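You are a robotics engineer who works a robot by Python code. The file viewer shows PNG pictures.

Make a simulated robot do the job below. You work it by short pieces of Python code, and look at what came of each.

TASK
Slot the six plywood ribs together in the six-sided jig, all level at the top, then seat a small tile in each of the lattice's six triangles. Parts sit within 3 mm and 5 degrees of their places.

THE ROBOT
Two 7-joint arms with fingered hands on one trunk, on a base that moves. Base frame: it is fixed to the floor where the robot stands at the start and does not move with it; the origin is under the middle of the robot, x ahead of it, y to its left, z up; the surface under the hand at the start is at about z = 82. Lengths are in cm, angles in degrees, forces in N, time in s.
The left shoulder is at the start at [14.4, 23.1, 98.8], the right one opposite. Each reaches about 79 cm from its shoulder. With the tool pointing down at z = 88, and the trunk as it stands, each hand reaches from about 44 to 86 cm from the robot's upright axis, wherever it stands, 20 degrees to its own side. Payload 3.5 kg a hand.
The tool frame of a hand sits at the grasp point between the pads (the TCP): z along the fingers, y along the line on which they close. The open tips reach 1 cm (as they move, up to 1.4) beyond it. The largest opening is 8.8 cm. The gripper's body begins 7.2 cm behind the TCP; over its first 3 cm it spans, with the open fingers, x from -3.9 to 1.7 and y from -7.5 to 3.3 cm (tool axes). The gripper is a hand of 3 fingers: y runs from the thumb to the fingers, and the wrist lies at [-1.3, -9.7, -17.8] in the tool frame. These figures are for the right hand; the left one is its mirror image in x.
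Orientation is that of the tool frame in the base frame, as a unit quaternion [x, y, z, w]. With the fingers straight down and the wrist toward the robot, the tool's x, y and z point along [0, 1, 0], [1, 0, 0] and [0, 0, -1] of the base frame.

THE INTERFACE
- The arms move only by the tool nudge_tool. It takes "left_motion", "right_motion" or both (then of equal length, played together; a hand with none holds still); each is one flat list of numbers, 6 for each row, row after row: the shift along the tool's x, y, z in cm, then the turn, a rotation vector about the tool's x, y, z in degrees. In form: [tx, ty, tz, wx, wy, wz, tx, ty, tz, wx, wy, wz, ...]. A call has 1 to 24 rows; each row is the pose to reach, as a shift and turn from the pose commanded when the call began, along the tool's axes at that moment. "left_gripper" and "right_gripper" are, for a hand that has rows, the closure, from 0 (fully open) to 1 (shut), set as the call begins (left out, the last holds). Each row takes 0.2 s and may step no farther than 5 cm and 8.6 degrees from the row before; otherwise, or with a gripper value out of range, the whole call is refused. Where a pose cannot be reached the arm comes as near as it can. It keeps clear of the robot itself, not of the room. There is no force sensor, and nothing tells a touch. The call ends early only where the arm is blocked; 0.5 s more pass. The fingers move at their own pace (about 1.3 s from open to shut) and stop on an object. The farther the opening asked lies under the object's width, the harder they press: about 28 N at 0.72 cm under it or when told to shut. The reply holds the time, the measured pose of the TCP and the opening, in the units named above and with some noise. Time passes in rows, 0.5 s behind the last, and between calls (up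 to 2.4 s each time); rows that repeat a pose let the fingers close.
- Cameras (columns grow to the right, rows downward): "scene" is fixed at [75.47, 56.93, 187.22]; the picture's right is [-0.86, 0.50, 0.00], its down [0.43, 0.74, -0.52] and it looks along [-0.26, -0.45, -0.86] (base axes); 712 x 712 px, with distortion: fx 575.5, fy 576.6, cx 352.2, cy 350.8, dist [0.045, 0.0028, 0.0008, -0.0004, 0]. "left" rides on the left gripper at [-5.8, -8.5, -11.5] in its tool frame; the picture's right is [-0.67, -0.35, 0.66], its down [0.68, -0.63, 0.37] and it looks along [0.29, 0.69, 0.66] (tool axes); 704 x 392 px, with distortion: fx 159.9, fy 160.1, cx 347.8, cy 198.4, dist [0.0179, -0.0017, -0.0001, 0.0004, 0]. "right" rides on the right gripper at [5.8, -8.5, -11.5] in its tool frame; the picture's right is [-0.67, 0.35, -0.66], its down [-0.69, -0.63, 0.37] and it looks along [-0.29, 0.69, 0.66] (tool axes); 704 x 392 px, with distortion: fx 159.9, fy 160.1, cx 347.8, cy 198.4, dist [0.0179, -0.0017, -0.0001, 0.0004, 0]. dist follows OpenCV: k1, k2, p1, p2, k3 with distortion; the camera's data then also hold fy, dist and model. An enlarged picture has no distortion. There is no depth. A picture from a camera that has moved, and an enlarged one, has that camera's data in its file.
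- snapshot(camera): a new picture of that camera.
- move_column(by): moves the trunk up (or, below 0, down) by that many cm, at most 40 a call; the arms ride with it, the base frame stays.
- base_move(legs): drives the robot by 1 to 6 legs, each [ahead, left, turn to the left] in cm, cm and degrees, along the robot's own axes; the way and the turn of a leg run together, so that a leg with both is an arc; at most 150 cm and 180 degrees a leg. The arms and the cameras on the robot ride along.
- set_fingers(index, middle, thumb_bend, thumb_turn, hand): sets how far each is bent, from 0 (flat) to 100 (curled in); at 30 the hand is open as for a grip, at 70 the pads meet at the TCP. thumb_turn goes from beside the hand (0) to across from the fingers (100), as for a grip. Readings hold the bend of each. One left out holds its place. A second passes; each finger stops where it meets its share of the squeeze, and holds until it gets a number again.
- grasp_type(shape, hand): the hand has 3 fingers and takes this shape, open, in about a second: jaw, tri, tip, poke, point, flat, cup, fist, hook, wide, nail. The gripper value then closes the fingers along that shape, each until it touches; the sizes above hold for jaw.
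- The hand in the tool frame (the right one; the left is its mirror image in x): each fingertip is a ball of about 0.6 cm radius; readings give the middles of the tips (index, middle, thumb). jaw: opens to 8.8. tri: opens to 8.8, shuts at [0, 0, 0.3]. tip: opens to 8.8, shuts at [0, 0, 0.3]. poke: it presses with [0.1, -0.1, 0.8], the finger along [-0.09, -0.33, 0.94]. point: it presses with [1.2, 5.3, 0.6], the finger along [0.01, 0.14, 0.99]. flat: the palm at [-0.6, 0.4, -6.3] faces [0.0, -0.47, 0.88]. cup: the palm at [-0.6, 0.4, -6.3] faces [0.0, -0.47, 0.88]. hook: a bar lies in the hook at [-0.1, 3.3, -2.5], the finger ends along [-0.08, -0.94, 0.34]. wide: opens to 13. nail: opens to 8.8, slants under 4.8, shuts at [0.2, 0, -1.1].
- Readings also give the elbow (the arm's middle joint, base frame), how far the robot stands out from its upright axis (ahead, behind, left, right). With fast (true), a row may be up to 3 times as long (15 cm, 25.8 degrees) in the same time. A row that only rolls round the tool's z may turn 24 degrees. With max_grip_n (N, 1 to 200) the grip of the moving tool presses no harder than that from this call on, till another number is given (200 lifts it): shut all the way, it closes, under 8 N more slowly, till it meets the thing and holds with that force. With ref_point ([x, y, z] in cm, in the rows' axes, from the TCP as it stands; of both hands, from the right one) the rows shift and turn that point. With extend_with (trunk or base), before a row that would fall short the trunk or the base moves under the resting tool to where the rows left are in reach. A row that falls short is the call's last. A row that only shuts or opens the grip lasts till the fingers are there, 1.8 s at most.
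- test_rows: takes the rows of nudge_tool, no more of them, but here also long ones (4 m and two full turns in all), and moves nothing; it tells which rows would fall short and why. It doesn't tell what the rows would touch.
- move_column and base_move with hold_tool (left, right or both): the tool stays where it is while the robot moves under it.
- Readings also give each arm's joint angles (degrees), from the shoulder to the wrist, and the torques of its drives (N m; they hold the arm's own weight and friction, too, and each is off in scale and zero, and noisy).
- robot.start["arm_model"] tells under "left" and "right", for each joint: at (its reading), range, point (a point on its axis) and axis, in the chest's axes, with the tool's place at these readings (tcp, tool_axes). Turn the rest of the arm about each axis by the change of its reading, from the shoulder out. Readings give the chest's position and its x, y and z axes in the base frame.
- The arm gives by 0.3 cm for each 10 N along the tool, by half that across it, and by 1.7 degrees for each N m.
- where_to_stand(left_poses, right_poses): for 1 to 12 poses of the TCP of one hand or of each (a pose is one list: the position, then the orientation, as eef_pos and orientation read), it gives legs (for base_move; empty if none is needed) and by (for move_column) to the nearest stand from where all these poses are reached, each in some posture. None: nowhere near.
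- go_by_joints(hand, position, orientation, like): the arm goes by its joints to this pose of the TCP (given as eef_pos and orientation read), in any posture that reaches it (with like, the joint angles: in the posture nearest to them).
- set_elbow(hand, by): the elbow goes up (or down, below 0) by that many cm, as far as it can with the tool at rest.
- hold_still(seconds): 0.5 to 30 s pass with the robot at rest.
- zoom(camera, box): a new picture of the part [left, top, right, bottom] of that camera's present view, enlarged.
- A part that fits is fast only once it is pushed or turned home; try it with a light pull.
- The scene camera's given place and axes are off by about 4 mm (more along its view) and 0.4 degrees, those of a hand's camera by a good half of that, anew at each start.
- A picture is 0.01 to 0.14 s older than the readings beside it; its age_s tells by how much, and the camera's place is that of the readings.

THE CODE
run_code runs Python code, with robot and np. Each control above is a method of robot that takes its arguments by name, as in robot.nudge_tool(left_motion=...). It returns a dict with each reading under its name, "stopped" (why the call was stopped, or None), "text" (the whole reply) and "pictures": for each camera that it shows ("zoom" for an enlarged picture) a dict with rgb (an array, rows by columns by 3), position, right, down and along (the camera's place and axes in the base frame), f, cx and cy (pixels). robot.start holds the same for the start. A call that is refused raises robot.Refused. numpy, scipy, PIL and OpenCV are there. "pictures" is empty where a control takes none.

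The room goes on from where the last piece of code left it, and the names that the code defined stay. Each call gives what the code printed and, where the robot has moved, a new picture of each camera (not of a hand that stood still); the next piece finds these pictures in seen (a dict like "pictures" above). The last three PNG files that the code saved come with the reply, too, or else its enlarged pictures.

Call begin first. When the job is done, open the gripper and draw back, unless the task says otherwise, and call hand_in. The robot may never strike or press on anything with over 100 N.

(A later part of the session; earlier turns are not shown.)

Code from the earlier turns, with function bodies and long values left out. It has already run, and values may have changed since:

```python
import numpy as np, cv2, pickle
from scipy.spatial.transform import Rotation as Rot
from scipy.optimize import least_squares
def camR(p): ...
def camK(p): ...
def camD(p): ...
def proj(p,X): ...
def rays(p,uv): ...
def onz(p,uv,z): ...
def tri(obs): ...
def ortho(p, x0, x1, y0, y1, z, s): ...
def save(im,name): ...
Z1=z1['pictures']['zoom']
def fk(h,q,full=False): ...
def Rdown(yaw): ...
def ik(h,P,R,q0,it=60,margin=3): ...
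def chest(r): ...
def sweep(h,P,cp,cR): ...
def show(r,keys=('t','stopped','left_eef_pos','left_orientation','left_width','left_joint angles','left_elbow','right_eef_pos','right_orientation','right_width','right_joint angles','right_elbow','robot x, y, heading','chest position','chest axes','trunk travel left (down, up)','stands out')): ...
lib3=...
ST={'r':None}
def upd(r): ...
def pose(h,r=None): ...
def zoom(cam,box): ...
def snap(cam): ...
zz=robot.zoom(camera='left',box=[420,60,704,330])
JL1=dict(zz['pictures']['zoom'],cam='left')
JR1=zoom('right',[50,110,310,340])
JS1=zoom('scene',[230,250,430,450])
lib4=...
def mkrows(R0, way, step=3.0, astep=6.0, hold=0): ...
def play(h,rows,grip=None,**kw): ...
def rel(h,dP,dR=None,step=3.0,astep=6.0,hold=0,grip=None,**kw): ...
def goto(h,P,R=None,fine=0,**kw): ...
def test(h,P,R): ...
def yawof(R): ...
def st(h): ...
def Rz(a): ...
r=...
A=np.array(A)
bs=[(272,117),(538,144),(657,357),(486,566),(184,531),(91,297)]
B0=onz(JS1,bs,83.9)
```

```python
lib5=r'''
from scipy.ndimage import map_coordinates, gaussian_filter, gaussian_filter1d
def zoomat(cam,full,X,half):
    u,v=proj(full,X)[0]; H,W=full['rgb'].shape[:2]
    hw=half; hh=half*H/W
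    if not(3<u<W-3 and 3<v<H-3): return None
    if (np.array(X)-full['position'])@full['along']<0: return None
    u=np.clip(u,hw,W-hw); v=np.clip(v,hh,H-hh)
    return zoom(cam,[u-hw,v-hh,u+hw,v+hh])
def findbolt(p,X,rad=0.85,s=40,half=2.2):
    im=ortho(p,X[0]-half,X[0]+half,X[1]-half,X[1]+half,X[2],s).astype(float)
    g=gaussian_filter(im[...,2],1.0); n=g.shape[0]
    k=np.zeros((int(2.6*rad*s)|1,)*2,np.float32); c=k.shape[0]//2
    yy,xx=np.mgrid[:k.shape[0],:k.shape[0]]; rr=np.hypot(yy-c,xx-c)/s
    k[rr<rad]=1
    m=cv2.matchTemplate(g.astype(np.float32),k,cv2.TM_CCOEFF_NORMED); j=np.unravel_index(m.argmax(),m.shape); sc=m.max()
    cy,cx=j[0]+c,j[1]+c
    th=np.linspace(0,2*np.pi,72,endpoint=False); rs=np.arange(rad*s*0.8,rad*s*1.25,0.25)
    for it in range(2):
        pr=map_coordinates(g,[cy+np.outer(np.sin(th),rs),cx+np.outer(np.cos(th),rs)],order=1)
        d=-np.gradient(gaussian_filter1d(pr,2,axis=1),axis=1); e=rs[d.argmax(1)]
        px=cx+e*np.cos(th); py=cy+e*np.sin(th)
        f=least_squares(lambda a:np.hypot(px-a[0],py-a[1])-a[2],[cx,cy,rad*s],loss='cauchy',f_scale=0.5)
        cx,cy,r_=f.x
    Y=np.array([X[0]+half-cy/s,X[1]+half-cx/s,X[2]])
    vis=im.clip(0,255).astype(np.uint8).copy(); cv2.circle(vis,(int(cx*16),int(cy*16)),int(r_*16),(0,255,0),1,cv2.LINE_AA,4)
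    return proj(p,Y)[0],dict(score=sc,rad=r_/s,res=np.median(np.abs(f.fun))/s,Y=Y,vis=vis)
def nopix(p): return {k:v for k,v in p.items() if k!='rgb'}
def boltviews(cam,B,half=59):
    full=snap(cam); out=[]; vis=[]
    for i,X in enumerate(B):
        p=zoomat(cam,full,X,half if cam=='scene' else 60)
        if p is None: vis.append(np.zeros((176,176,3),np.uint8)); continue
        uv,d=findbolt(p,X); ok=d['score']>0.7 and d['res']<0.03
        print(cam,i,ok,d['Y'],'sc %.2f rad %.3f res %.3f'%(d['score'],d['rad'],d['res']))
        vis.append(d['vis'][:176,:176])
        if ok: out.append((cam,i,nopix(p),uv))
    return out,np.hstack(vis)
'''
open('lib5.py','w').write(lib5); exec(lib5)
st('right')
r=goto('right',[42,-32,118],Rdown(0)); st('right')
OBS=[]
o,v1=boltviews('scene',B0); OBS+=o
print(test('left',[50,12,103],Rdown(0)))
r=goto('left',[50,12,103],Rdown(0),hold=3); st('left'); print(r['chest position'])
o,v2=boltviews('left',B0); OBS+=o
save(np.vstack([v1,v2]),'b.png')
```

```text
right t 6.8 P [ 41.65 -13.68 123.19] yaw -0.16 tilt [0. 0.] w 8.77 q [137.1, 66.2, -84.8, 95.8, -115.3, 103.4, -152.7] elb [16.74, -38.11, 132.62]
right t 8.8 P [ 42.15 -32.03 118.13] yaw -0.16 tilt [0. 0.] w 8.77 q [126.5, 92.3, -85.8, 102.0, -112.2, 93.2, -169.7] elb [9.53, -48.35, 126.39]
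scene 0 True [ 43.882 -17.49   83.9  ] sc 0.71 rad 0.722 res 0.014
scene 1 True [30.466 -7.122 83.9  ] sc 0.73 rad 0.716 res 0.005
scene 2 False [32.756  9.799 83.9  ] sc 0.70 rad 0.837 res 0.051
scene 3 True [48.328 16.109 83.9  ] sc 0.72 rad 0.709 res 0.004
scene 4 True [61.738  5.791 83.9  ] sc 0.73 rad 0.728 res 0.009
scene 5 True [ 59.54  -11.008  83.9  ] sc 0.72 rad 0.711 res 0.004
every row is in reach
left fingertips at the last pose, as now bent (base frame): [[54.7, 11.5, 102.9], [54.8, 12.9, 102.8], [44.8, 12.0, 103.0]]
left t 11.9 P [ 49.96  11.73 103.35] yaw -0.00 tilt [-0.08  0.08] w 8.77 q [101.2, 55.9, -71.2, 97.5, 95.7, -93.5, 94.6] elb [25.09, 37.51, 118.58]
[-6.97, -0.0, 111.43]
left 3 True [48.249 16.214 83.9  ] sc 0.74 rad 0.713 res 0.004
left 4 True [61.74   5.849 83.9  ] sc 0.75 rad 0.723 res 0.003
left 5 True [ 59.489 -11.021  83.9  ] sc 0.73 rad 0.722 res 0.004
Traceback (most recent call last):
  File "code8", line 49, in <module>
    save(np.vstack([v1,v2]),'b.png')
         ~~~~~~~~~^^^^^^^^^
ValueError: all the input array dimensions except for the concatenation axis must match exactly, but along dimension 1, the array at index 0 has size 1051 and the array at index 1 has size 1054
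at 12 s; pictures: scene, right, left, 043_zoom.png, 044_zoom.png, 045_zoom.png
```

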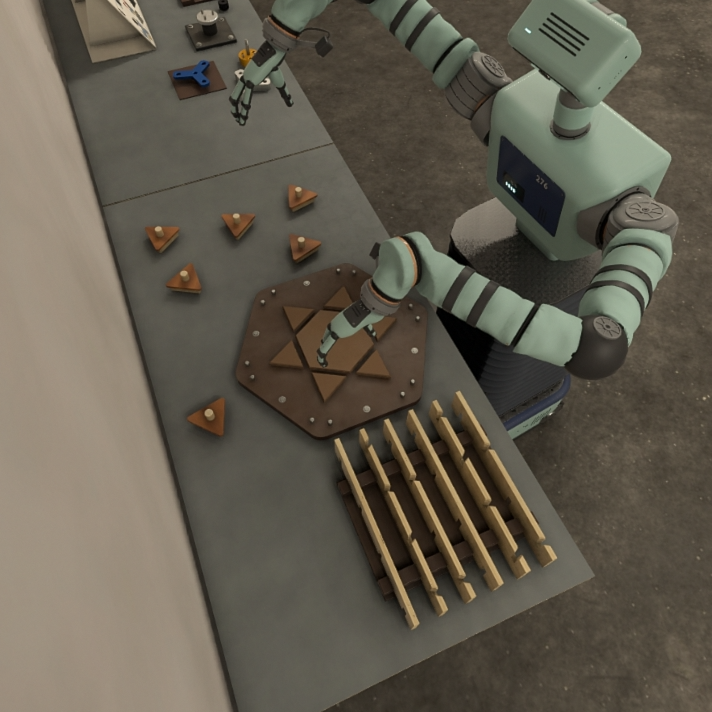

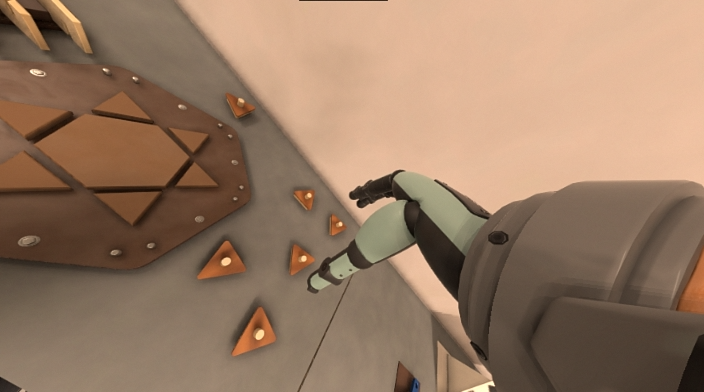

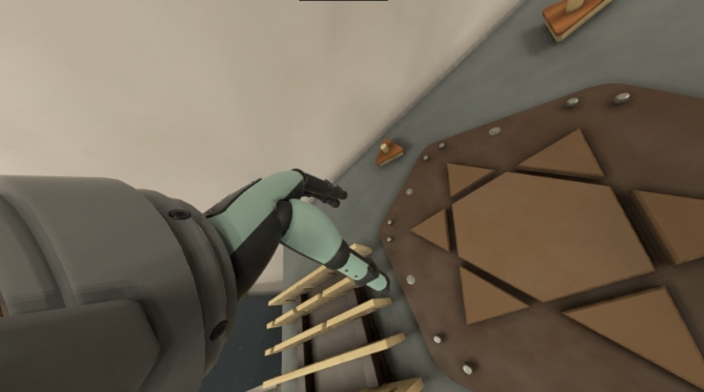

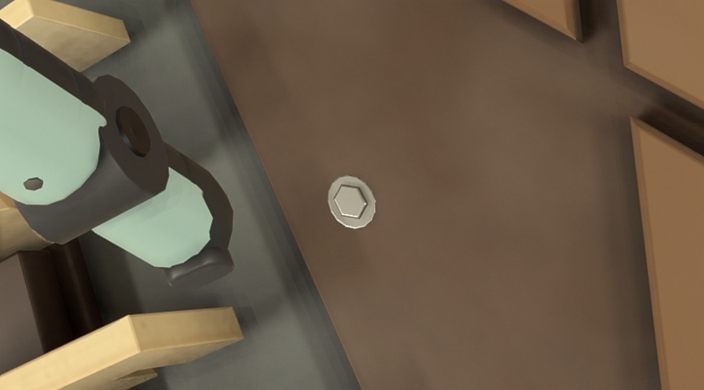

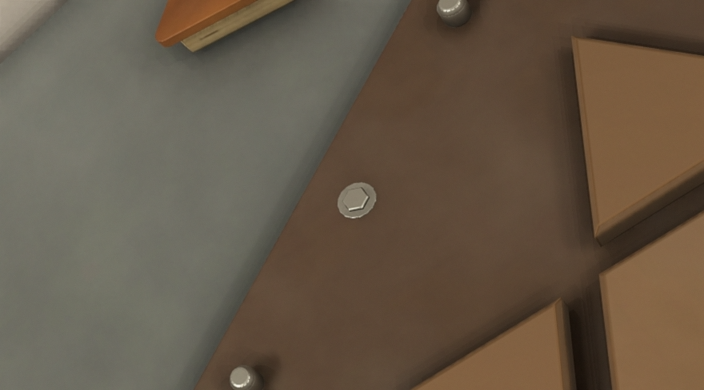

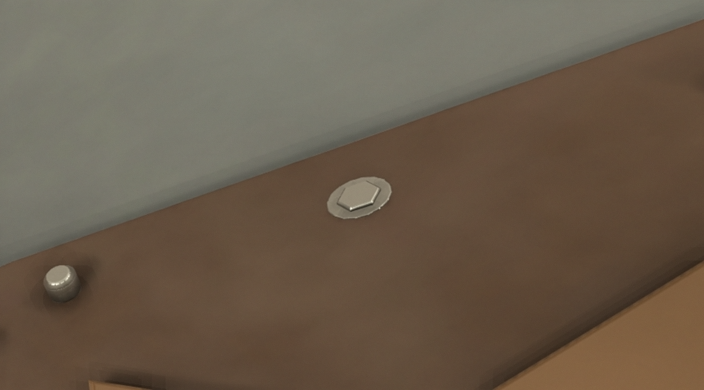

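```python
lib5=lib5.replace("rad=0.85","rad=0.72").replace("vis.append(d['vis'][:176,:176])","vis.append(cv2.resize(d['vis'],(176,176)))").replace("d['score']>0.7 and d['res']<0.03","d['score']>0.7 and d['res']<0.02 and abs(d['rad']-0.72)<0.03")
open('lib5.py','w').write(lib5); exec(lib5)
OBS=[]; V=[]
o,v=boltviews('left',B0); OBS+=o; V.append(v)
o,v=boltviews('right',B0); OBS+=o; V.append(v)
def Rt(yaw,ax=0,ay=0): return Rdown(yaw)@Rot.from_rotvec(np.radians([ax,ay,0])).as_matrix()
for P,R in [([50,14,106],Rt(-45)),([38,0,106],Rt(-100)),([50,8,106],Rt(-30,25,0)),([56,8,105],Rt(40))]:
    t=test('left',P,R); print(t.split('\n')[0])
    if not t.startswith('every'): continue
    r=goto('left',P,R,hold=3); st('left')
    if r['stopped']: break
    o,v=boltviews('left',B0); OBS+=o; V.append(v)
save(np.vstack(V),'b.png')
```

```text
left 3 True [48.249 16.225 83.9  ] sc 0.92 rad 0.706 res 0.004
left 4 True [61.735  5.843 83.9  ] sc 0.93 rad 0.719 res 0.004
left 5 True [ 59.483 -11.013  83.9  ] sc 0.92 rad 0.717 res 0.003
right 0 True [ 43.839 -17.729  83.9  ] sc 0.94 rad 0.716 res 0.004
right 1 True [30.4   -7.337 83.9  ] sc 0.92 rad 0.709 res 0.004
right 3 True [48.423 16.069 83.9  ] sc 0.84 rad 0.698 res 0.003
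right 4 True [61.88   5.637 83.9  ] sc 0.87 rad 0.712 res 0.004
right 5 True [ 59.567 -11.254  83.9  ] sc 0.90 rad 0.714 res 0.006
every row is in reach
left t 14.1 P [ 49.9   14.19 105.89] yaw -44.82 tilt [-0.06 -0.15] w 8.77 q [91.2, 60.5, -54.9, 88.8, 115.1, -82.0, 28.1] elb [23.54, 41.03, 115.65]
left 0 True [ 43.984 -17.342  83.9  ] sc 0.90 rad 0.711 res 0.004
left 1 True [30.589 -6.992 83.9  ] sc 0.89 rad 0.709 res 0.005
left 2 True [32.845  9.783 83.9  ] sc 0.92 rad 0.707 res 0.006
left 3 True [48.5   16.211 83.9  ] sc 0.92 rad 0.710 res 0.004
left 4 True [61.903  5.859 83.9  ] sc 0.94 rad 0.715 res 0.004
left 5 True [ 59.642 -10.914  83.9  ] sc 0.92 rad 0.717 res 0.003
every row is in reach
left t 16.8 P [ 37.93   0.12 105.87] yaw -100.44 tilt [ 0.11 -0.01] w 8.77 q [93.0, 43.0, -50.4, 91.0, 138.7, -94.9, -2.6] elb [27.64, 33.02, 113.45]
left 0 True [ 43.934 -17.187  83.9  ] sc 0.94 rad 0.714 res 0.006
left 1 True [30.593 -6.904 83.9  ] sc 0.94 rad 0.707 res 0.006
left 2 True [32.84   9.826 83.9  ] sc 0.93 rad 0.709 res 0.007
left 4 True [61.815  5.923 83.9  ] sc 0.90 rad 0.710 res 0.004
left 5 True [ 59.533 -10.787  83.9  ] sc 0.93 rad 0.712 res 0.004
every row is in reach
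left t 20.2 P [ 49.94   8.11 106.17] yaw -29.51 tilt [24.83  0.04] w 8.77 q [111.8, 39.5, -76.5, 60.7, 133.3, -105.7, 50.0] elb [27.55, 28.0, 121.73]
left 0 True [ 43.708 -17.34   83.9  ] sc 0.92 rad 0.705 res 0.004
left 1 True [30.313 -6.952 83.9  ] sc 0.87 rad 0.714 res 0.006
left 2 True [32.61   9.855 83.9  ] sc 0.93 rad 0.714 res 0.008
left 3 True [48.32  16.266 83.9  ] sc 0.93 rad 0.705 res 0.004
left 4 True [61.723  5.856 83.9  ] sc 0.94 rad 0.715 res 0.004
left 5 True [ 59.406 -10.939  83.9  ] sc 0.94 rad 0.714 res 0.005
every row is in reach
left t 23.4 P [ 55.93   7.87 104.95] yaw 39.69 tilt [ 0.1  -0.05] w 8.77 q [123.0, 31.4, -101.8, 61.8, 117.1, -100.3, 124.6] elb [26.7, 22.86, 125.08]
left 3 False [49.618 16.409 83.9  ] sc 0.46 rad 0.697 res 0.042
left 4 True [61.555  5.782 83.9  ] sc 0.92 rad 0.706 res 0.005
left 5 True [ 59.311 -10.962  83.9  ] sc 0.91 rad 0.708 res 0.005
at 23 s; pictures: scene, left, b.png
```

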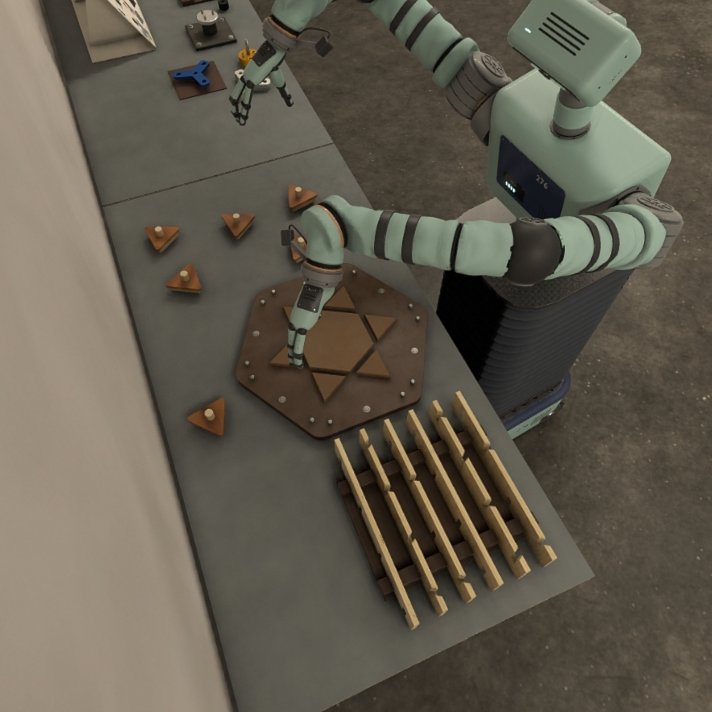

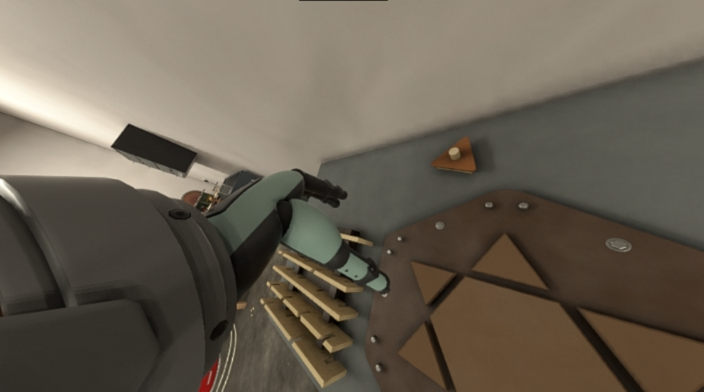

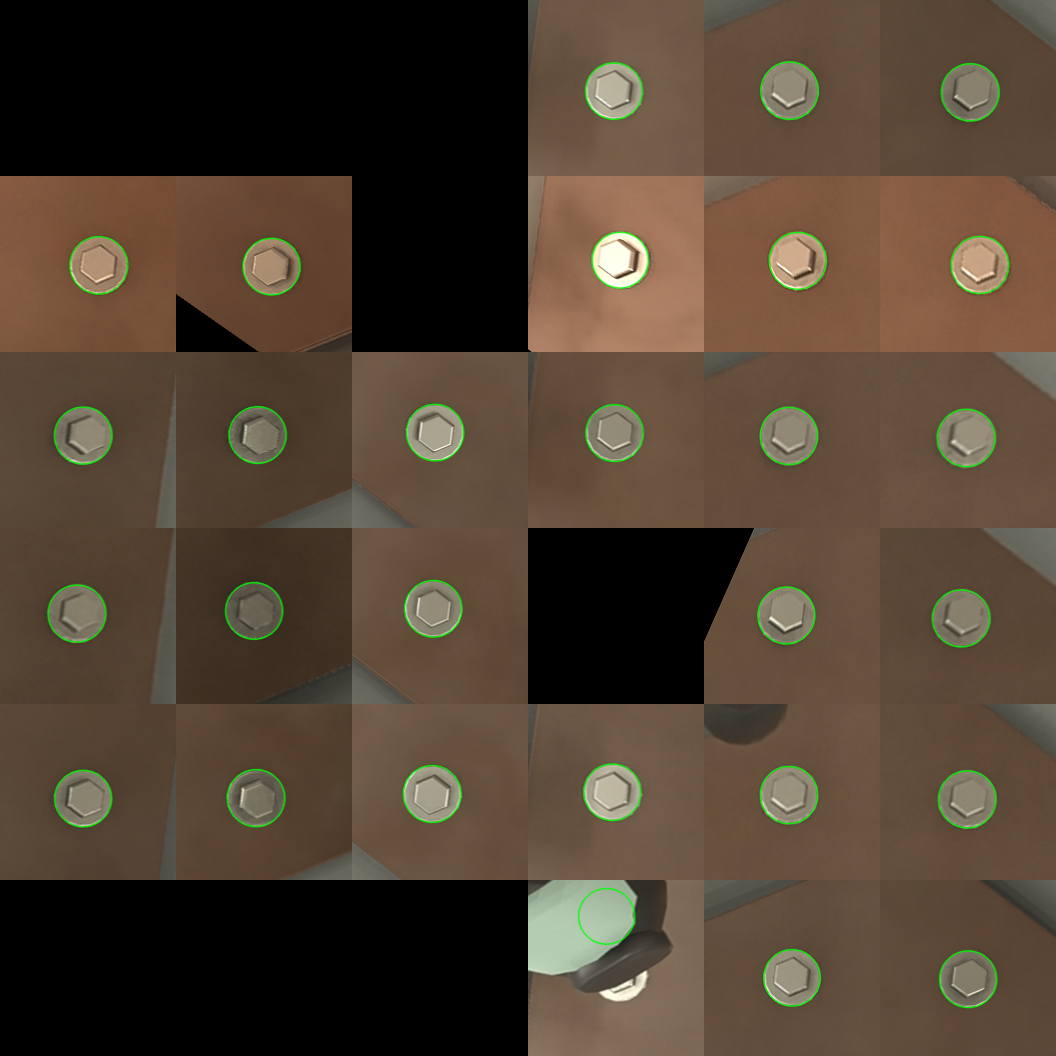

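```python
r=goto('left',[46,36,110],Rt(-7),hold=3); st('left')
o,v=boltviews('scene',B0); OBS+=o
for P,R in [([48,-14,106],Rt(45)),([38,-3,106],Rt(95)),([50,-10,106],Rt(30,25,0)),([50,-12,106],Rt(-10))]:
    t=test('right',P,R); print(t.split('\n')[0])
    if not t.startswith('every'): continue
    r=goto('right',P,R,hold=3); st('right')
    if r['stopped']: break
    o,v=boltviews('right',B0); OBS+=o
lib6=r'''
CAL={'scene':np.zeros(6),'left':np.zeros(6),'right':np.zeros(6)}
def cor(p,d=None):
    if p.get('cor'): return p
    d=CAL[p['cam']] if d is None else d
    M=camR(p); q=dict(p); q['position']=np.array(p['position'])+M.T@d[:3]
    M2=Rot.from_rotvec(np.radians(d[3:])).as_matrix().T@M
    q['right'],q['down'],q['along']=M2; q['cor']=True
    return q
'''
open('lib6.py','w').write(lib6); exec(lib6)
def bolts(j): 
    a=np.radians(j[3]+60*np.arange(6)*-1)
    return np.stack([j[0]+j[4]*np.cos(a),j[1]+j[4]*np.sin(a),np.full(6,j[2])],1)
def res(x,pr=True):
    B=bolts(x[:5]); D={'scene':x[5:11],'left':x[11:17],'right':x[17:23]}; out=[]
    for cam,i,p,uv in OBS:
        q=cor(dict(p,cam=cam),D[cam]); dist=np.linalg.norm(B[i]-q['position'])
        c=(B[i]-q['position'])/dist; d=rays(q,uv)[0]
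        out+=list((c-d)*dist)
    if pr:
        out+=list(x[5:11]/np.array([.4,.4,.6,.4,.4,.4])*0.02)+list(x[11:]/0.25*0.02)
    return np.array(out)
c=B0.mean(0); x0=np.r_[c,np.degrees(np.arctan2(*(B0[0]-c)[1::-1])),17,np.zeros(18)]
f=least_squares(res,x0); x=f.x
print(x[:5]); print(x[5:].reshape(3,6))
e=res(x,False).reshape(-1,3)
for (cam,i,p,uv),ee in zip(OBS,e): print(cam,i,ee)
```

```text
left t 27.0 P [ 46.11  36.03 109.81] yaw -6.81 tilt [ 0.07 -0.25] w 8.77 q [109.8, 93.3, -83.7, 97.5, 116.8, -74.5, 44.6] elb [10.08, 49.32, 122.96]
scene 0 True [ 43.901 -17.458  83.9  ] sc 0.89 rad 0.695 res 0.006
scene 1 True [30.477 -7.141 83.9  ] sc 0.91 rad 0.705 res 0.004
scene 2 True [32.675  9.655 83.9  ] sc 0.89 rad 0.699 res 0.003
scene 3 True [48.323 16.123 83.9  ] sc 0.90 rad 0.700 res 0.005
scene 4 True [61.768  5.801 83.9  ] sc 0.92 rad 0.706 res 0.005
scene 5 True [ 59.553 -11.001  83.9  ] sc 0.91 rad 0.702 res 0.001
right hand would fall short: row 1 (row 1: joint 7 at its end (1 is at the shoulder); short by 12.8 cm and 26.0 degrees; another posture of the arm reaches the last pose; with extend_with the robot looks for a place from which the rows are in reach)
right hand would fall short: row 1 (row 1: joint 7 at its end (1 is at the shoulder); short by 27.2 cm and 82.0 degrees; another posture of the arm reaches the last pose; with extend_with the robot looks for a place from which the rows are in reach)
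right hand would fall short: row 1 (row 1: joint 7 at its end (1 is at the shoulder); short by 15.9 cm and 23.0 degrees; another posture of the arm reaches the last pose; with extend_with the robot looks for a place from which the rows are in reach)
every row is in reach
right t 30.3 P [ 49.94 -12.04 106.01] yaw -9.66 tilt [-0.01 -0.16] w 8.77 q [117.9, 56.0, -89.5, 95.3, -129.2, 89.4, -128.9] elb [23.76, -35.56, 125.21]
right 0 True [ 43.711 -17.748  83.9  ] sc 0.91 rad 0.701 res 0.006
right 3 True [48.237 15.767 83.9  ] sc 0.82 rad 0.691 res 0.003
right 4 True [61.635  5.424 83.9  ] sc 0.90 rad 0.708 res 0.005
right 5 True [ 59.349 -11.332  83.9  ] sc 0.91 rad 0.710 res 0.004
[ 46.129  -0.633  84.204 -97.859  16.875]
[[-0.405  0.02   0.207  0.063  0.183  0.283]
 [-0.193 -0.324 -0.075 -0.081  0.136  0.233]
 [-0.094 -0.695 -0.139 -0.427 -0.041 -0.185]]
left 3 [ 0.061 -0.059 -0.006]
left 4 [-0.016 -0.006 -0.011]
left 5 [-0.009  0.051 -0.033]
right 0 [-0.027  0.049  0.003]
right 1 [ 0.031 -0.006 -0.005]
right 3 [-0.001 -0.029 -0.026]
right 4 [-0.008  0.013  0.004]
right 5 [-0.024  0.032 -0.003]
left 0 [-0.088 -0.025  0.014]
left 1 [-0.082  0.022  0.008]
left 2 [-0.056  0.022  0.008]
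left 3 [-0.082 -0.001 -0.021]
left 4 [-0.066 -0.009 -0.041]
left 5 [-0.062 -0.039 -0.005]
left 0 [ 0.032 -0.064  0.061]
left 1 [ 0.013 -0.041  0.019]
left 2 [ 0.034 -0.021 -0.001]
left 4 [-0.011 -0.034 -0.005]
left 5 [ 0.024 -0.036  0.04 ]
left 0 [ 0.06   0.04  -0.025]
left 1 [ 0.047  0.042 -0.032]
left 2 [ 0.032  0.019 -0.008]
left 3 [-0.027  0.037  0.009]
left 4 [-0.002  0.105  0.003]
left 5 [ 0.066  0.079 -0.006]
left 4 [ 0.084 -0.044  0.011]
left 5 [ 0.055 -0.034  0.02 ]
scene 0 [ 0.001 -0.001  0.   ]
scene 1 [-0.01   0.004  0.002]
scene 2 [ 0.003 -0.005  0.001]
scene 3 [ 0.006 -0.003 -0.   ]
scene 4 [ 0.001 -0.002  0.001]
scene 5 [ 0.     0.006 -0.004]
right 0 [-0.023 -0.004  0.001]
right 3 [ 0.005 -0.001  0.   ]
right 4 [ 0.033 -0.008  0.016]
right 5 [ 0.007 -0.047  0.013]
at 30 s; pictures: scene, right, left, 105_zoom.png, 106_zoom.png, 107_zoom.png
```

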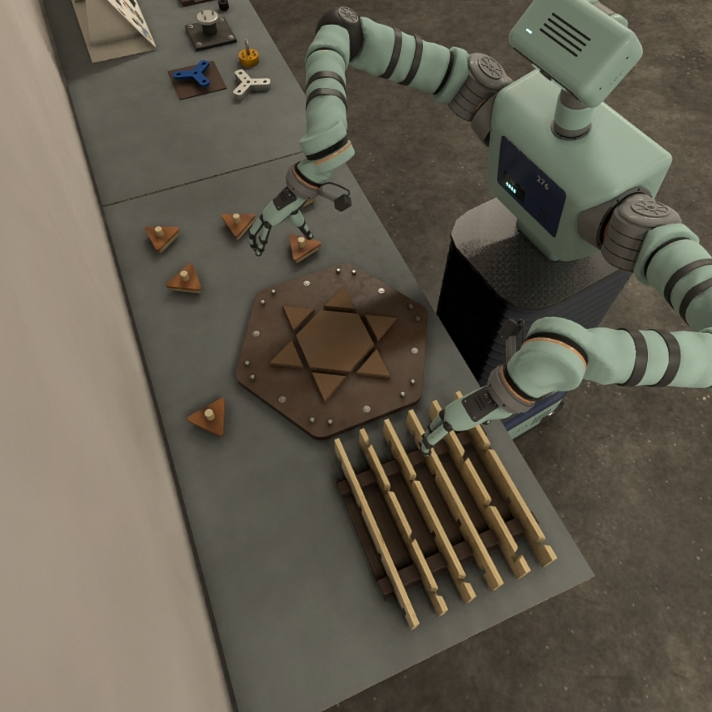

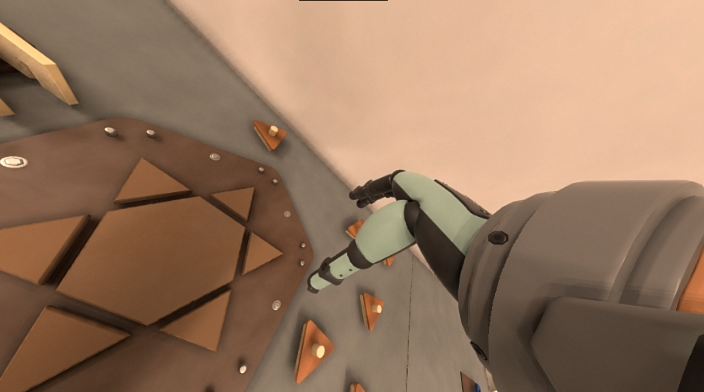

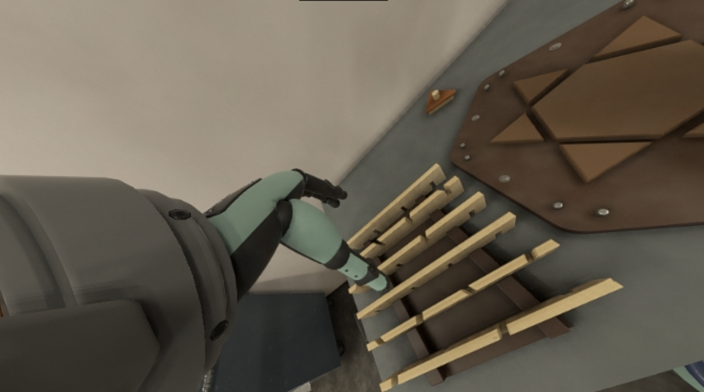

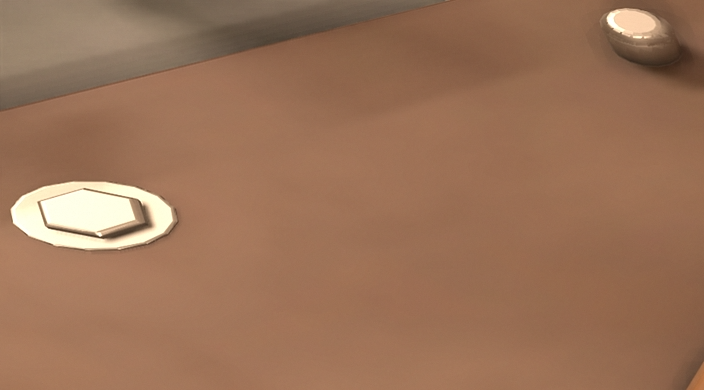

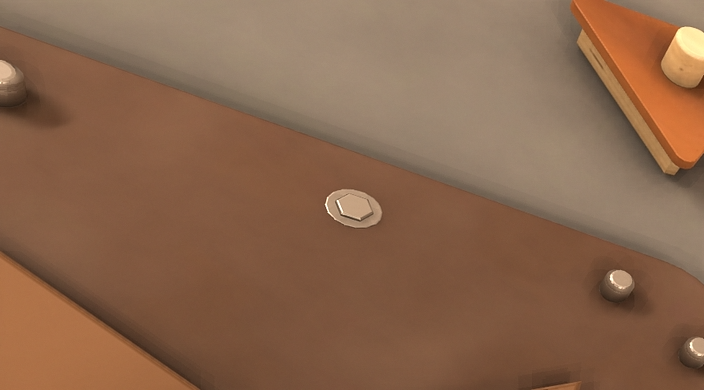

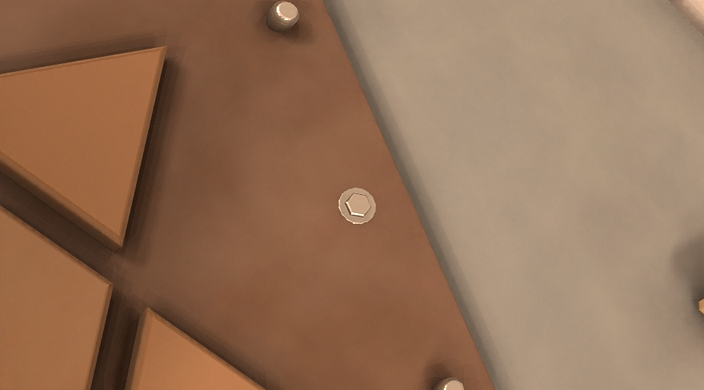

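```python
CAL['scene']=x[5:11];CAL['left']=x[11:17];CAL['right']=x[17:23]
JIG=x[:5].copy(); BOLT=bolts(JIG)
lib7=r'''
JA=JIG[3]+90; JC=np.array([JIG[0],JIG[1],0]); JR=Rz(JA)
def J2W(X): return np.array(X,float)@JR.T+JC
def W2J(X): return (np.array(X,float)-JC)@JR
def plane(p,O,A,B,ra,rb,s,grid=None):
    # image: columns along A, rows along -B
    W=int(round((ra[1]-ra[0])*s)); H=int(round((rb[1]-rb[0])*s))
    r,c=np.mgrid[0:H,0:W]
    X=np.array(O)+(ra[0]+c/s)[...,None]*np.array(A)+(rb[1]-r/s)[...,None]*np.array(B)
    uv=proj(p,X.reshape(-1,3)).reshape(H,W,2).astype(np.float32)
    im=cv2.remap(p['rgb'],uv[...,0],uv[...,1],cv2.INTER_CUBIC)
    if grid:
        for a in np.arange(np.ceil(ra[0]/grid)*grid,ra[1],grid):
            c=int(round((a-ra[0])*s)); cv2.line(im,(c,0),(c,8),(0,255,255),1); cv2.putText(im,'%g'%round(a,2),(c+2,20),0,0.35,(0,255,255),1)
        for b in np.arange(np.ceil(rb[0]/grid)*grid,rb[1],grid):
            r=int(round((rb[1]-b)*s)); cv2.line(im,(0,r),(8,r),(0,255,255),1); cv2.putText(im,'%g'%round(b,2),(10,r+4),0,0.35,(0,255,255),1)
    return im
def relocate(cam,B=None,verbose=True,use=None):
    # refine this view's pose on the bolts; returns a 6-vector correction
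    B=BOLT if B is None else B
    full=cor(snap(cam)); ob=[]
    for i,X in enumerate(B):
        if use is not None and i not in use: continue
        p=zoomat(cam,full,X,59)
        if p is None: continue
        try: uv,d=findbolt(cor(p),X,rad=0.705,half=1.6)
        except Exception as e: continue
        if d['score']>0.75 and d['res']<0.015 and abs(d['rad']-0.705)<0.03 and np.linalg.norm(d['Y']-X)<0.5: ob.append((i,p,uv))
    def rs(d):
        out=[]
        for i,p,uv in ob:
            q=cor(p,CAL[cam]+d); v=B[i]-q['position']; dist=np.linalg.norm(v)
            out+=list((v/dist-rays(q,uv)[0])*dist/0.01)
        return np.r_[out,d[:3]/0.06,d[3:]/0.08]
    f=least_squares(rs,np.zeros(6))
    if verbose: print(cam,'bolts',[o[0] for o in ob],'delta',f.x,'rms %.3f'%(0.01*np.sqrt(np.mean(f.fun[:-6]**2)) if ob else 0))
    return CAL[cam]+f.x,full
'''
open('lib7.py','w').write(lib7); exec(lib7)
dR_,fR=relocate('right'); dL_,fL=relocate('left'); dS_,fS=relocate('scene')
X=J2W([4,-7,85])
pR=cor(zoomat('right',fR,X,60),dR_); pS=cor(zoomat('scene',fS,X,59),dS_)
save(pR['rgb'],'a.png'); save(pS['rgb'],'b.png')
X=J2W([8,-16,85])
pR2=cor(zoomat('right',fR,X,60),dR_); save(pR2['rgb'],'c.png')
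```

```text
right bolts [0, 3, 4, 5] delta [ 0.006  0.052 -0.055  0.045  0.077  0.081] rms 0.008
left bolts [3, 4, 5] delta [-0.029 -0.079 -0.012  0.161  0.013 -0.057] rms 0.003
scene bolts [0, 1, 2, 3, 4, 5] delta [-0.038 -0.004  0.022 -0.002  0.017 -0.003] rms 0.004
at 30 s; pictures: a.png, b.png, c.png
```

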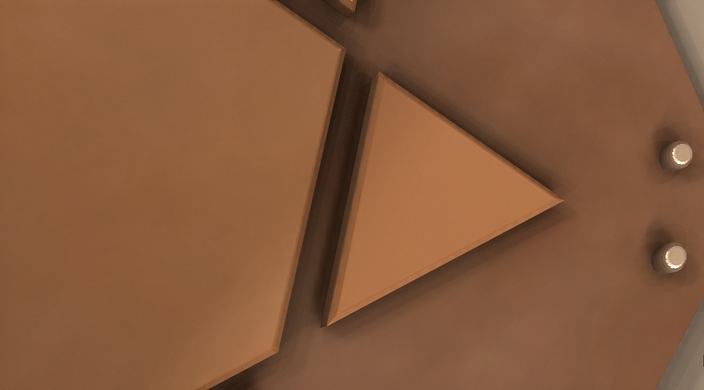

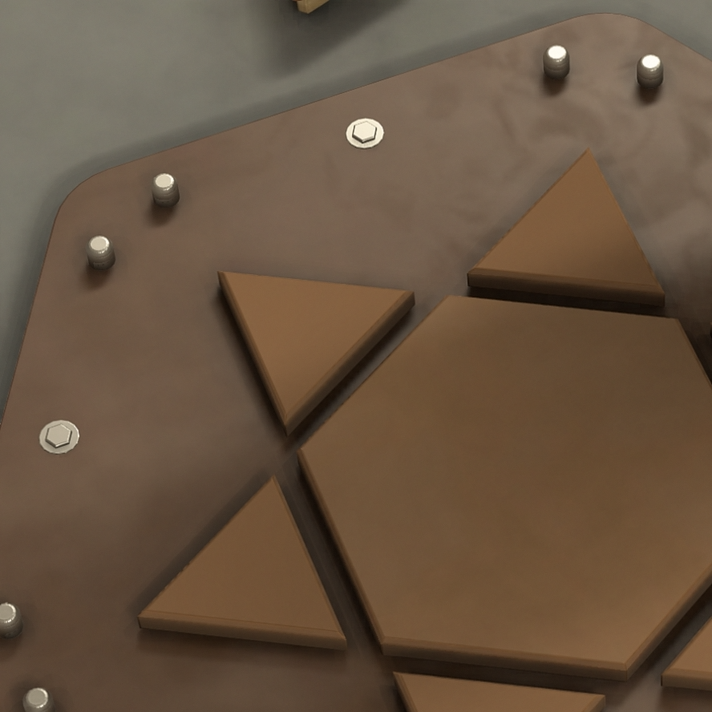

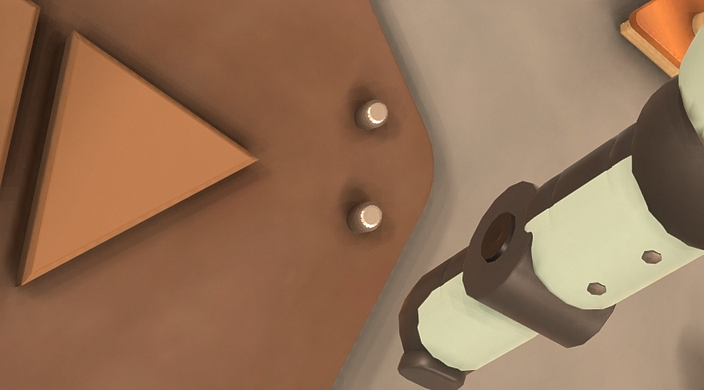

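```python
for a,b in [((681,153),(99,244)),((675,257),(164,181))]:
    X,e=tri([(pR,a),(pS,b)]); print('pin',W2J(X),e, W2J(X)@Rz(-60), np.hypot(*W2J(X)[:2]))
X,e=tri([(pR,(557,201)),(pS,(224,273))]); print('tip',W2J(X),e)
zt=X[2]
A=JR@Rz(-60)[:,0]; B=JR@Rz(-60)[:,1]
O=np.array([JC[0],JC[1],zt])
i1=plane(pR,O,A,B,(5,20),(-5,5),60,1); i2=plane(pS,O,A,B,(5,20),(-5,5),60,1)
save(np.vstack([i1,i2]),'a.png')
```

```text
pin [ 10.796 -15.113  85.162] [0.004, 0.004] [18.486  1.793 85.162] 18.57291142637448
pin [  7.722 -16.916  85.144] [0.004, 0.004] [18.511 -1.771 85.144] 18.595112702466075
tip [  7.057 -12.303  84.993] [0.029, 0.029]
at 30 s; pictures: a.png
```

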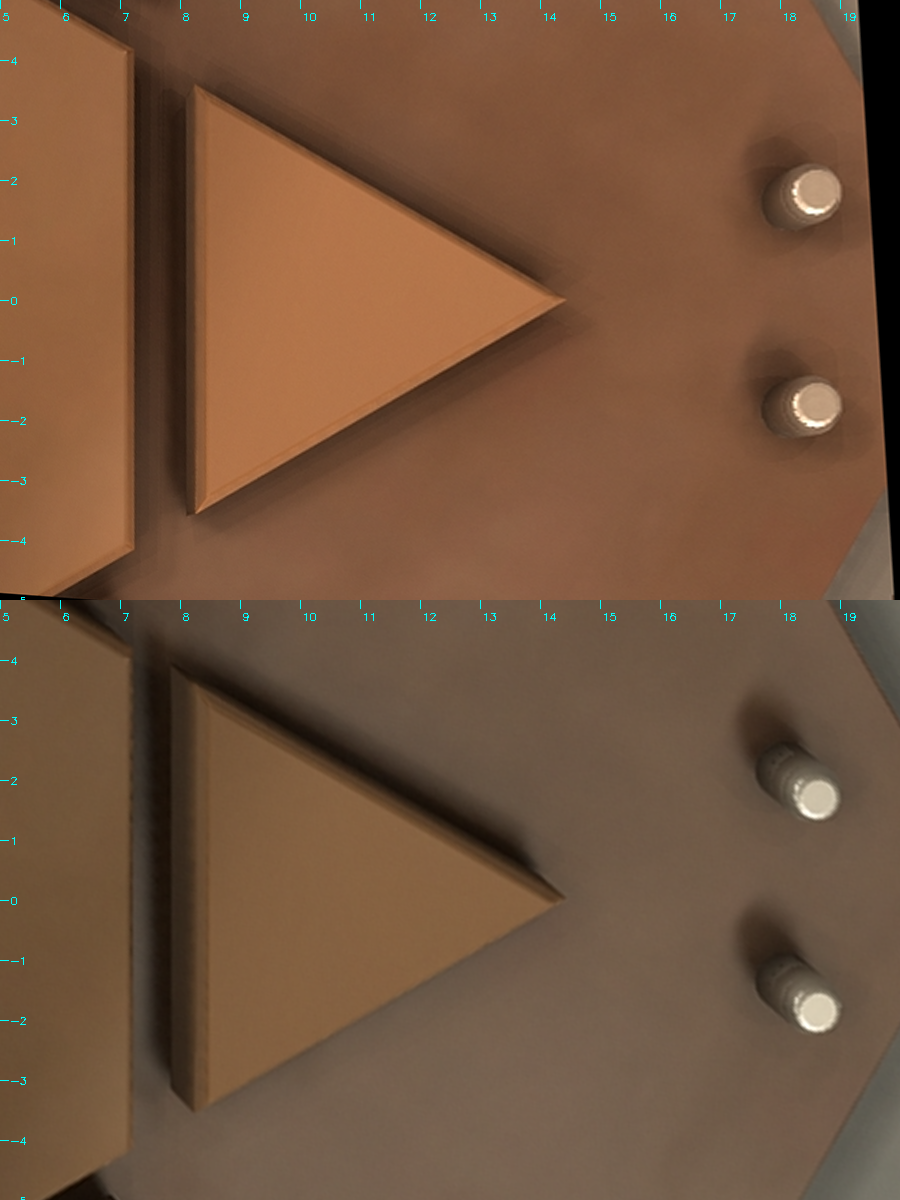

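```python
pa=cor(zoom('left',[510,225,630,292]),dL_); pb=cor(zoom('left',[350,330,462,392]),dL_); pc=cor(zoom('left',[410,155,530,250]),dL_)
save(np.vstack([pa['rgb'],pb['rgb'],pc['rgb']]),'a.png')
sa=cor(zoom('scene',[385,375,505,495]),dS_); sb=cor(zoom('scene',[445,475,565,595]),dS_)
save(sa['rgb'],'b.png')
```

```text
at 30 s; pictures: a.png, b.png
```

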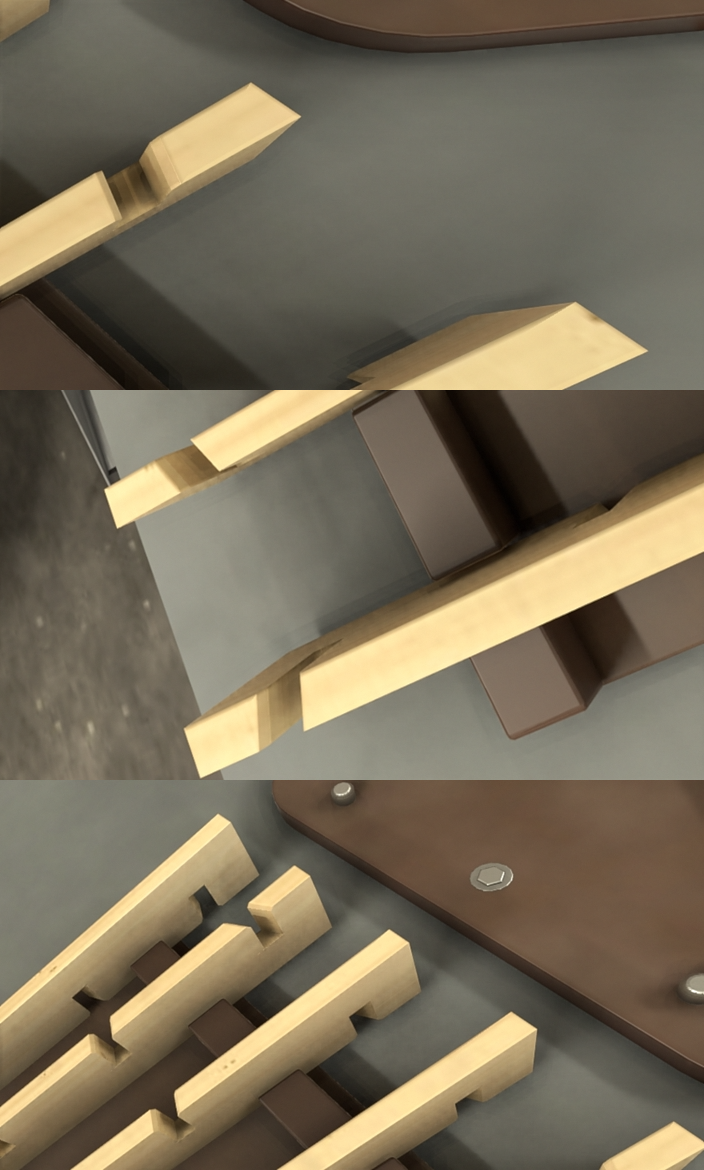

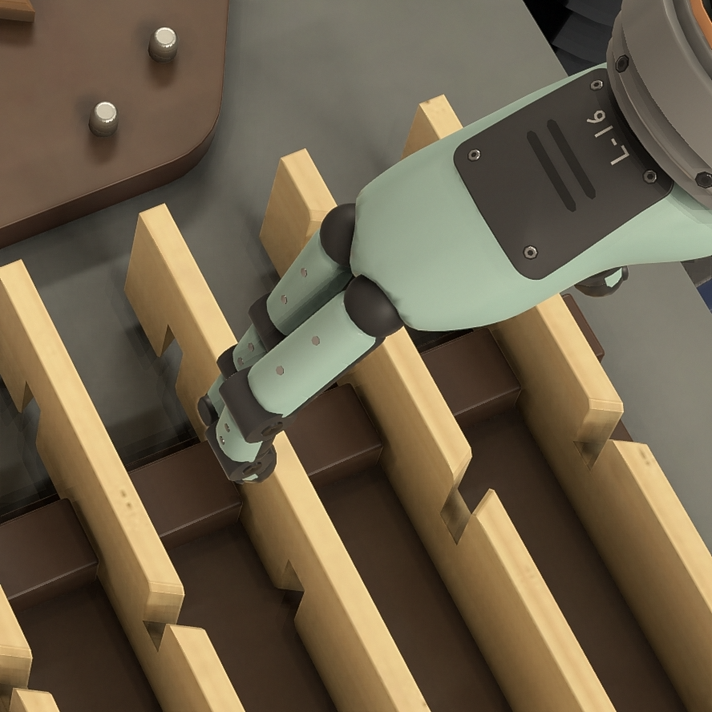

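```python
def T(*ob):
    X,e=tri(list(ob)); print(W2J(X),e); return W2J(X)
print('R2 end near'); T((pa,(251,83)),(sa,(281,157))); T((pa,(300,116)),(sa,(305,149)))
print('R1 end near'); T((pa,(575,302)),(sa,(420,103))); T((pa,(647,351)),(sa,(443,95)))
print('R1 far'); T((pb,(184,729-390)),(sb,(636,504))); T((pb,(200,777-390)),(sb,(661,489)))
print('R2 far'); T((pb,(105,489-390)),(sb,(479,579))); T((pb,(118,528-390)),(sb,(505,563)))
print('R3 near'); T((pc,(512,1012-780)),(sa,(139,213))); T((pc,(537,1029-780)),(sa,(163,204)))
print('R3 bottom'); 
# side views of R3's -x face (left cam) and +x face (scene)
```

```text
R2 end near
[-10.987  22.352  89.259] [0.006, 0.006]
[-11.856  22.332  89.133] [0.02, 0.02]
R1 end near
[-15.945  22.358  89.276] [0.016, 0.016]
[-16.862  22.293  89.018] [0.011, 0.011]
R1 far
[-15.968  55.181  89.188] [0.003, 0.003]
[-16.809  55.12   89.256] [0.022, 0.022]
R2 far
[-10.987  55.187  89.135] [0.01, 0.01]
[-11.862  55.121  89.199] [0.02, 0.02]
R3 near
[-6.014 22.326 89.175] [0.016, 0.016]
[-6.869 22.306 89.092] [0.014, 0.014]
R3 bottom
at 30 s; pictures: none, as the robot has not moved
```

```python
RU=-16.40+4.98*np.arange(6); RV=38.74
Zs=cor(dict(Z1,cam='scene'),dS_)
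ims=[]
for u in RU:
    im=plane(Zs,J2W([u+0.44,RV,0]),JR[:,1],[0,0,1],(-17.5,17.5),(85,89.8),36,1)
    for s_ in (-13.37,-4.46,4.46,13.37):
        c=int((s_+17.5)*36); cv2.line(im,(c,25),(c,172),(255,0,0),1)
    ims.append(im)
save(np.vstack(ims),'a.png')
pc2=cor(zoom('left',[410,155,530,250]),dL_)
ims=[plane(pc2,J2W([u-0.44,RV,0]),JR[:,1],[0,0,1],(-17.5,-2),(85,89.8),60,1) for u in RU[2:]]
for im in ims:
    for s_ in (-13.37,-4.46):
        c=int((s_+17.5)*60); cv2.line(im,(c,25),(c,272),(255,0,0),1)
save(np.vstack(ims),'b.png')
```

```text
at 30 s; pictures: a.png, b.png
```

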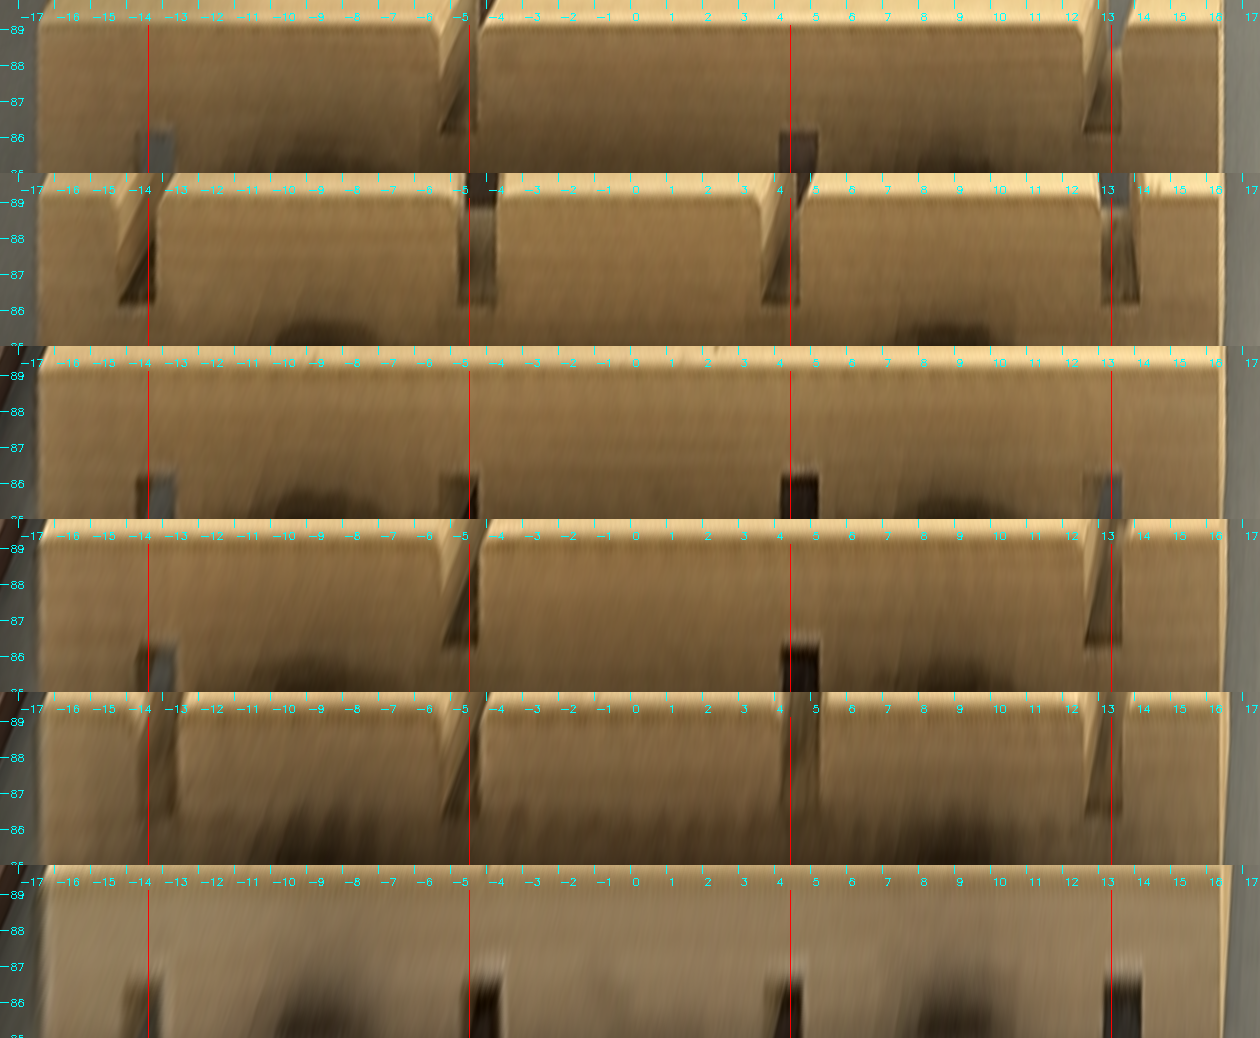

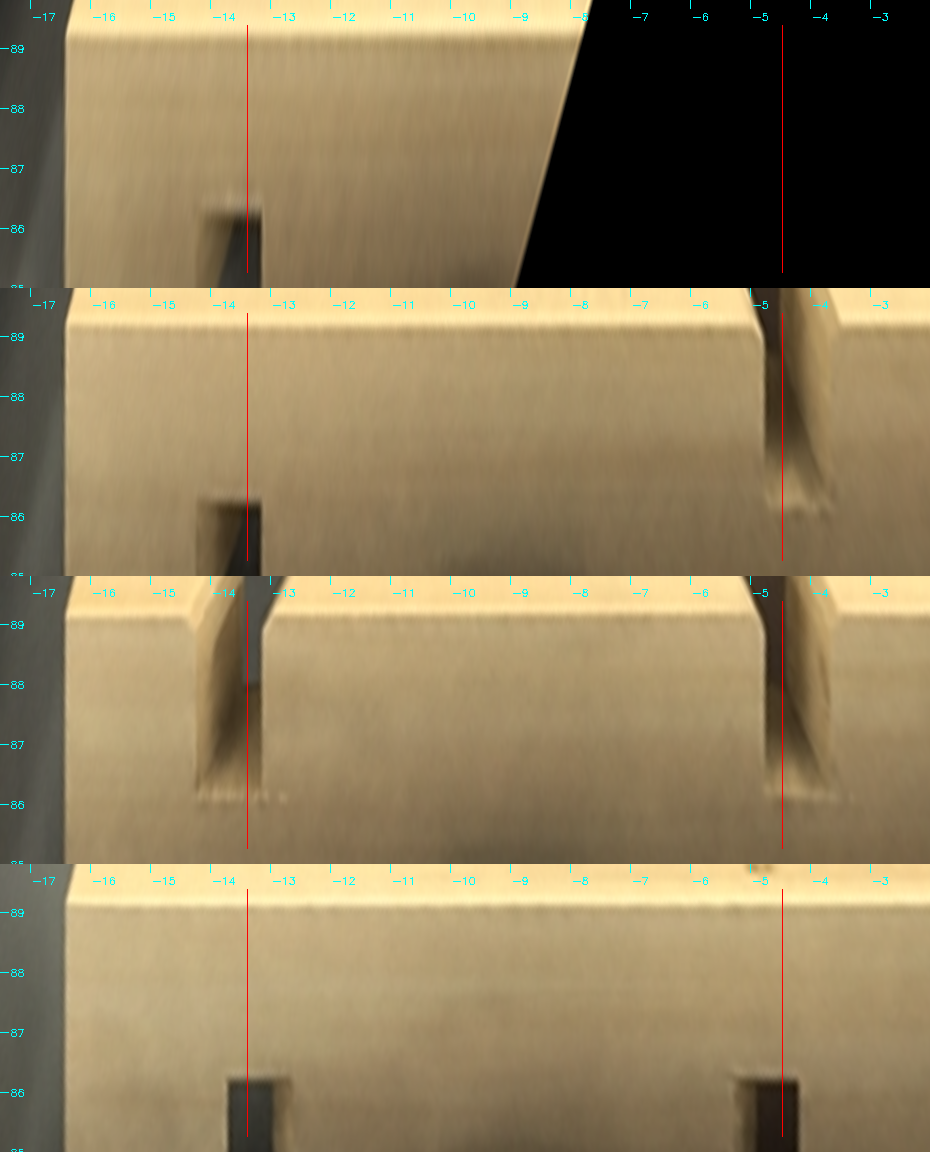

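```python
HH=7.72
PLAN={5:(0,-1),2:(0,1),4:(-120,-1),1:(60,-1),3:(-60,-1),6:(-60,1)}
def slot(k):
    psi,sg=PLAN[k]; return J2W([sg*HH*np.cos(np.radians(psi)),sg*HH*np.sin(np.radians(psi)),0]),psi+JA
def testpath(h,poses):
    P0,R0=pose(h); rows=[]
    for P,R in poses: rows+=list(np.r_[R0.T@(np.array(P)-P0),np.degrees(Rot.from_matrix(R0.T@R).as_rotvec())])
    return robot.test_rows(**{h+'_motion':[float(v) for v in rows]})['text'].split('\n')[0]
r=goto('right',[42,-32,112],Rt(-15)); st('right')
for k in PLAN:
    c=J2W([RU[k-1],RV,0]); s,y=slot(k); up=np.array([0,0,1.])
    print(k,c,s,round(y,1),testpath('left',[(c+97*up,Rt(JA)),(c+87.5*up,Rt(JA)),(c+99*up,Rt(JA)),(s+99*up,Rt(y)),(s+88.5*up,Rt(y))]))
c=J2W([RU[4],RV,96])
r=goto('left',c,Rt(JA),grip=0.7,hold=3,fine=2); st('left'); print(r['left_fingertips'],r['left_bend'])
fS=cor(snap('scene'),dS_); p=zoomat('scene',fS,c+[0,0,3],59)
fR=cor(snap('right')); p=zoomat('right',fR,c+[0,0,3],59)
```

```text
right t 32.9 P [ 41.84 -32.32 111.8 ] yaw -15.27 tilt [-0.07  0.09] w 8.77 q [121.7, 93.1, -89.2, 112.1, -123.5, 92.6, -146.4] elb [9.69, -48.9, 125.18]
5 [54.913 37.261  0.   ] [38.481  0.422  0.   ] -7.9 every row is in reach
2 [40.113 39.304  0.   ] [53.776 -1.689  0.   ] -7.9 every row is in reach
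4 [49.98  37.942  0.   ] [50.867  5.462  0.   ] -127.9 left hand would fall short: row 4, 5 (row 4: the arm is stretched; short by 1.1 cm and 4.0 degrees; the last pose is in reach with the trunk moved by -15.0 cm; with extend_with the robot looks for a place from which the rows are in reach)
1 [35.18  39.985  0.   ] [41.391 -6.729  0.   ] 52.1 every row is in reach
3 [45.046 38.623  0.   ] [43.219  6.517  0.   ] -67.9 every row is in reach
6 [59.846 36.58   0.   ] [49.038 -7.784  0.   ] -67.9 every row is in reach
left t 36.3 P [55.01 37.42 96.1 ] yaw -8.03 tilt [ 0.06 -0.25] w 2.62 q [92.2, 77.2, -85.4, 77.7, 107.6, -52.8, 29.3] elb [17.31, 46.9, 117.94]
[[-0.46, 1.93, 0.34], [0.85, 1.84, 0.32], [0.04, -1.97, 0.3]] [59.0, 58.0, 59.0, 100.0]
at 36 s; pictures: scene, right, left, 145_zoom.png
```

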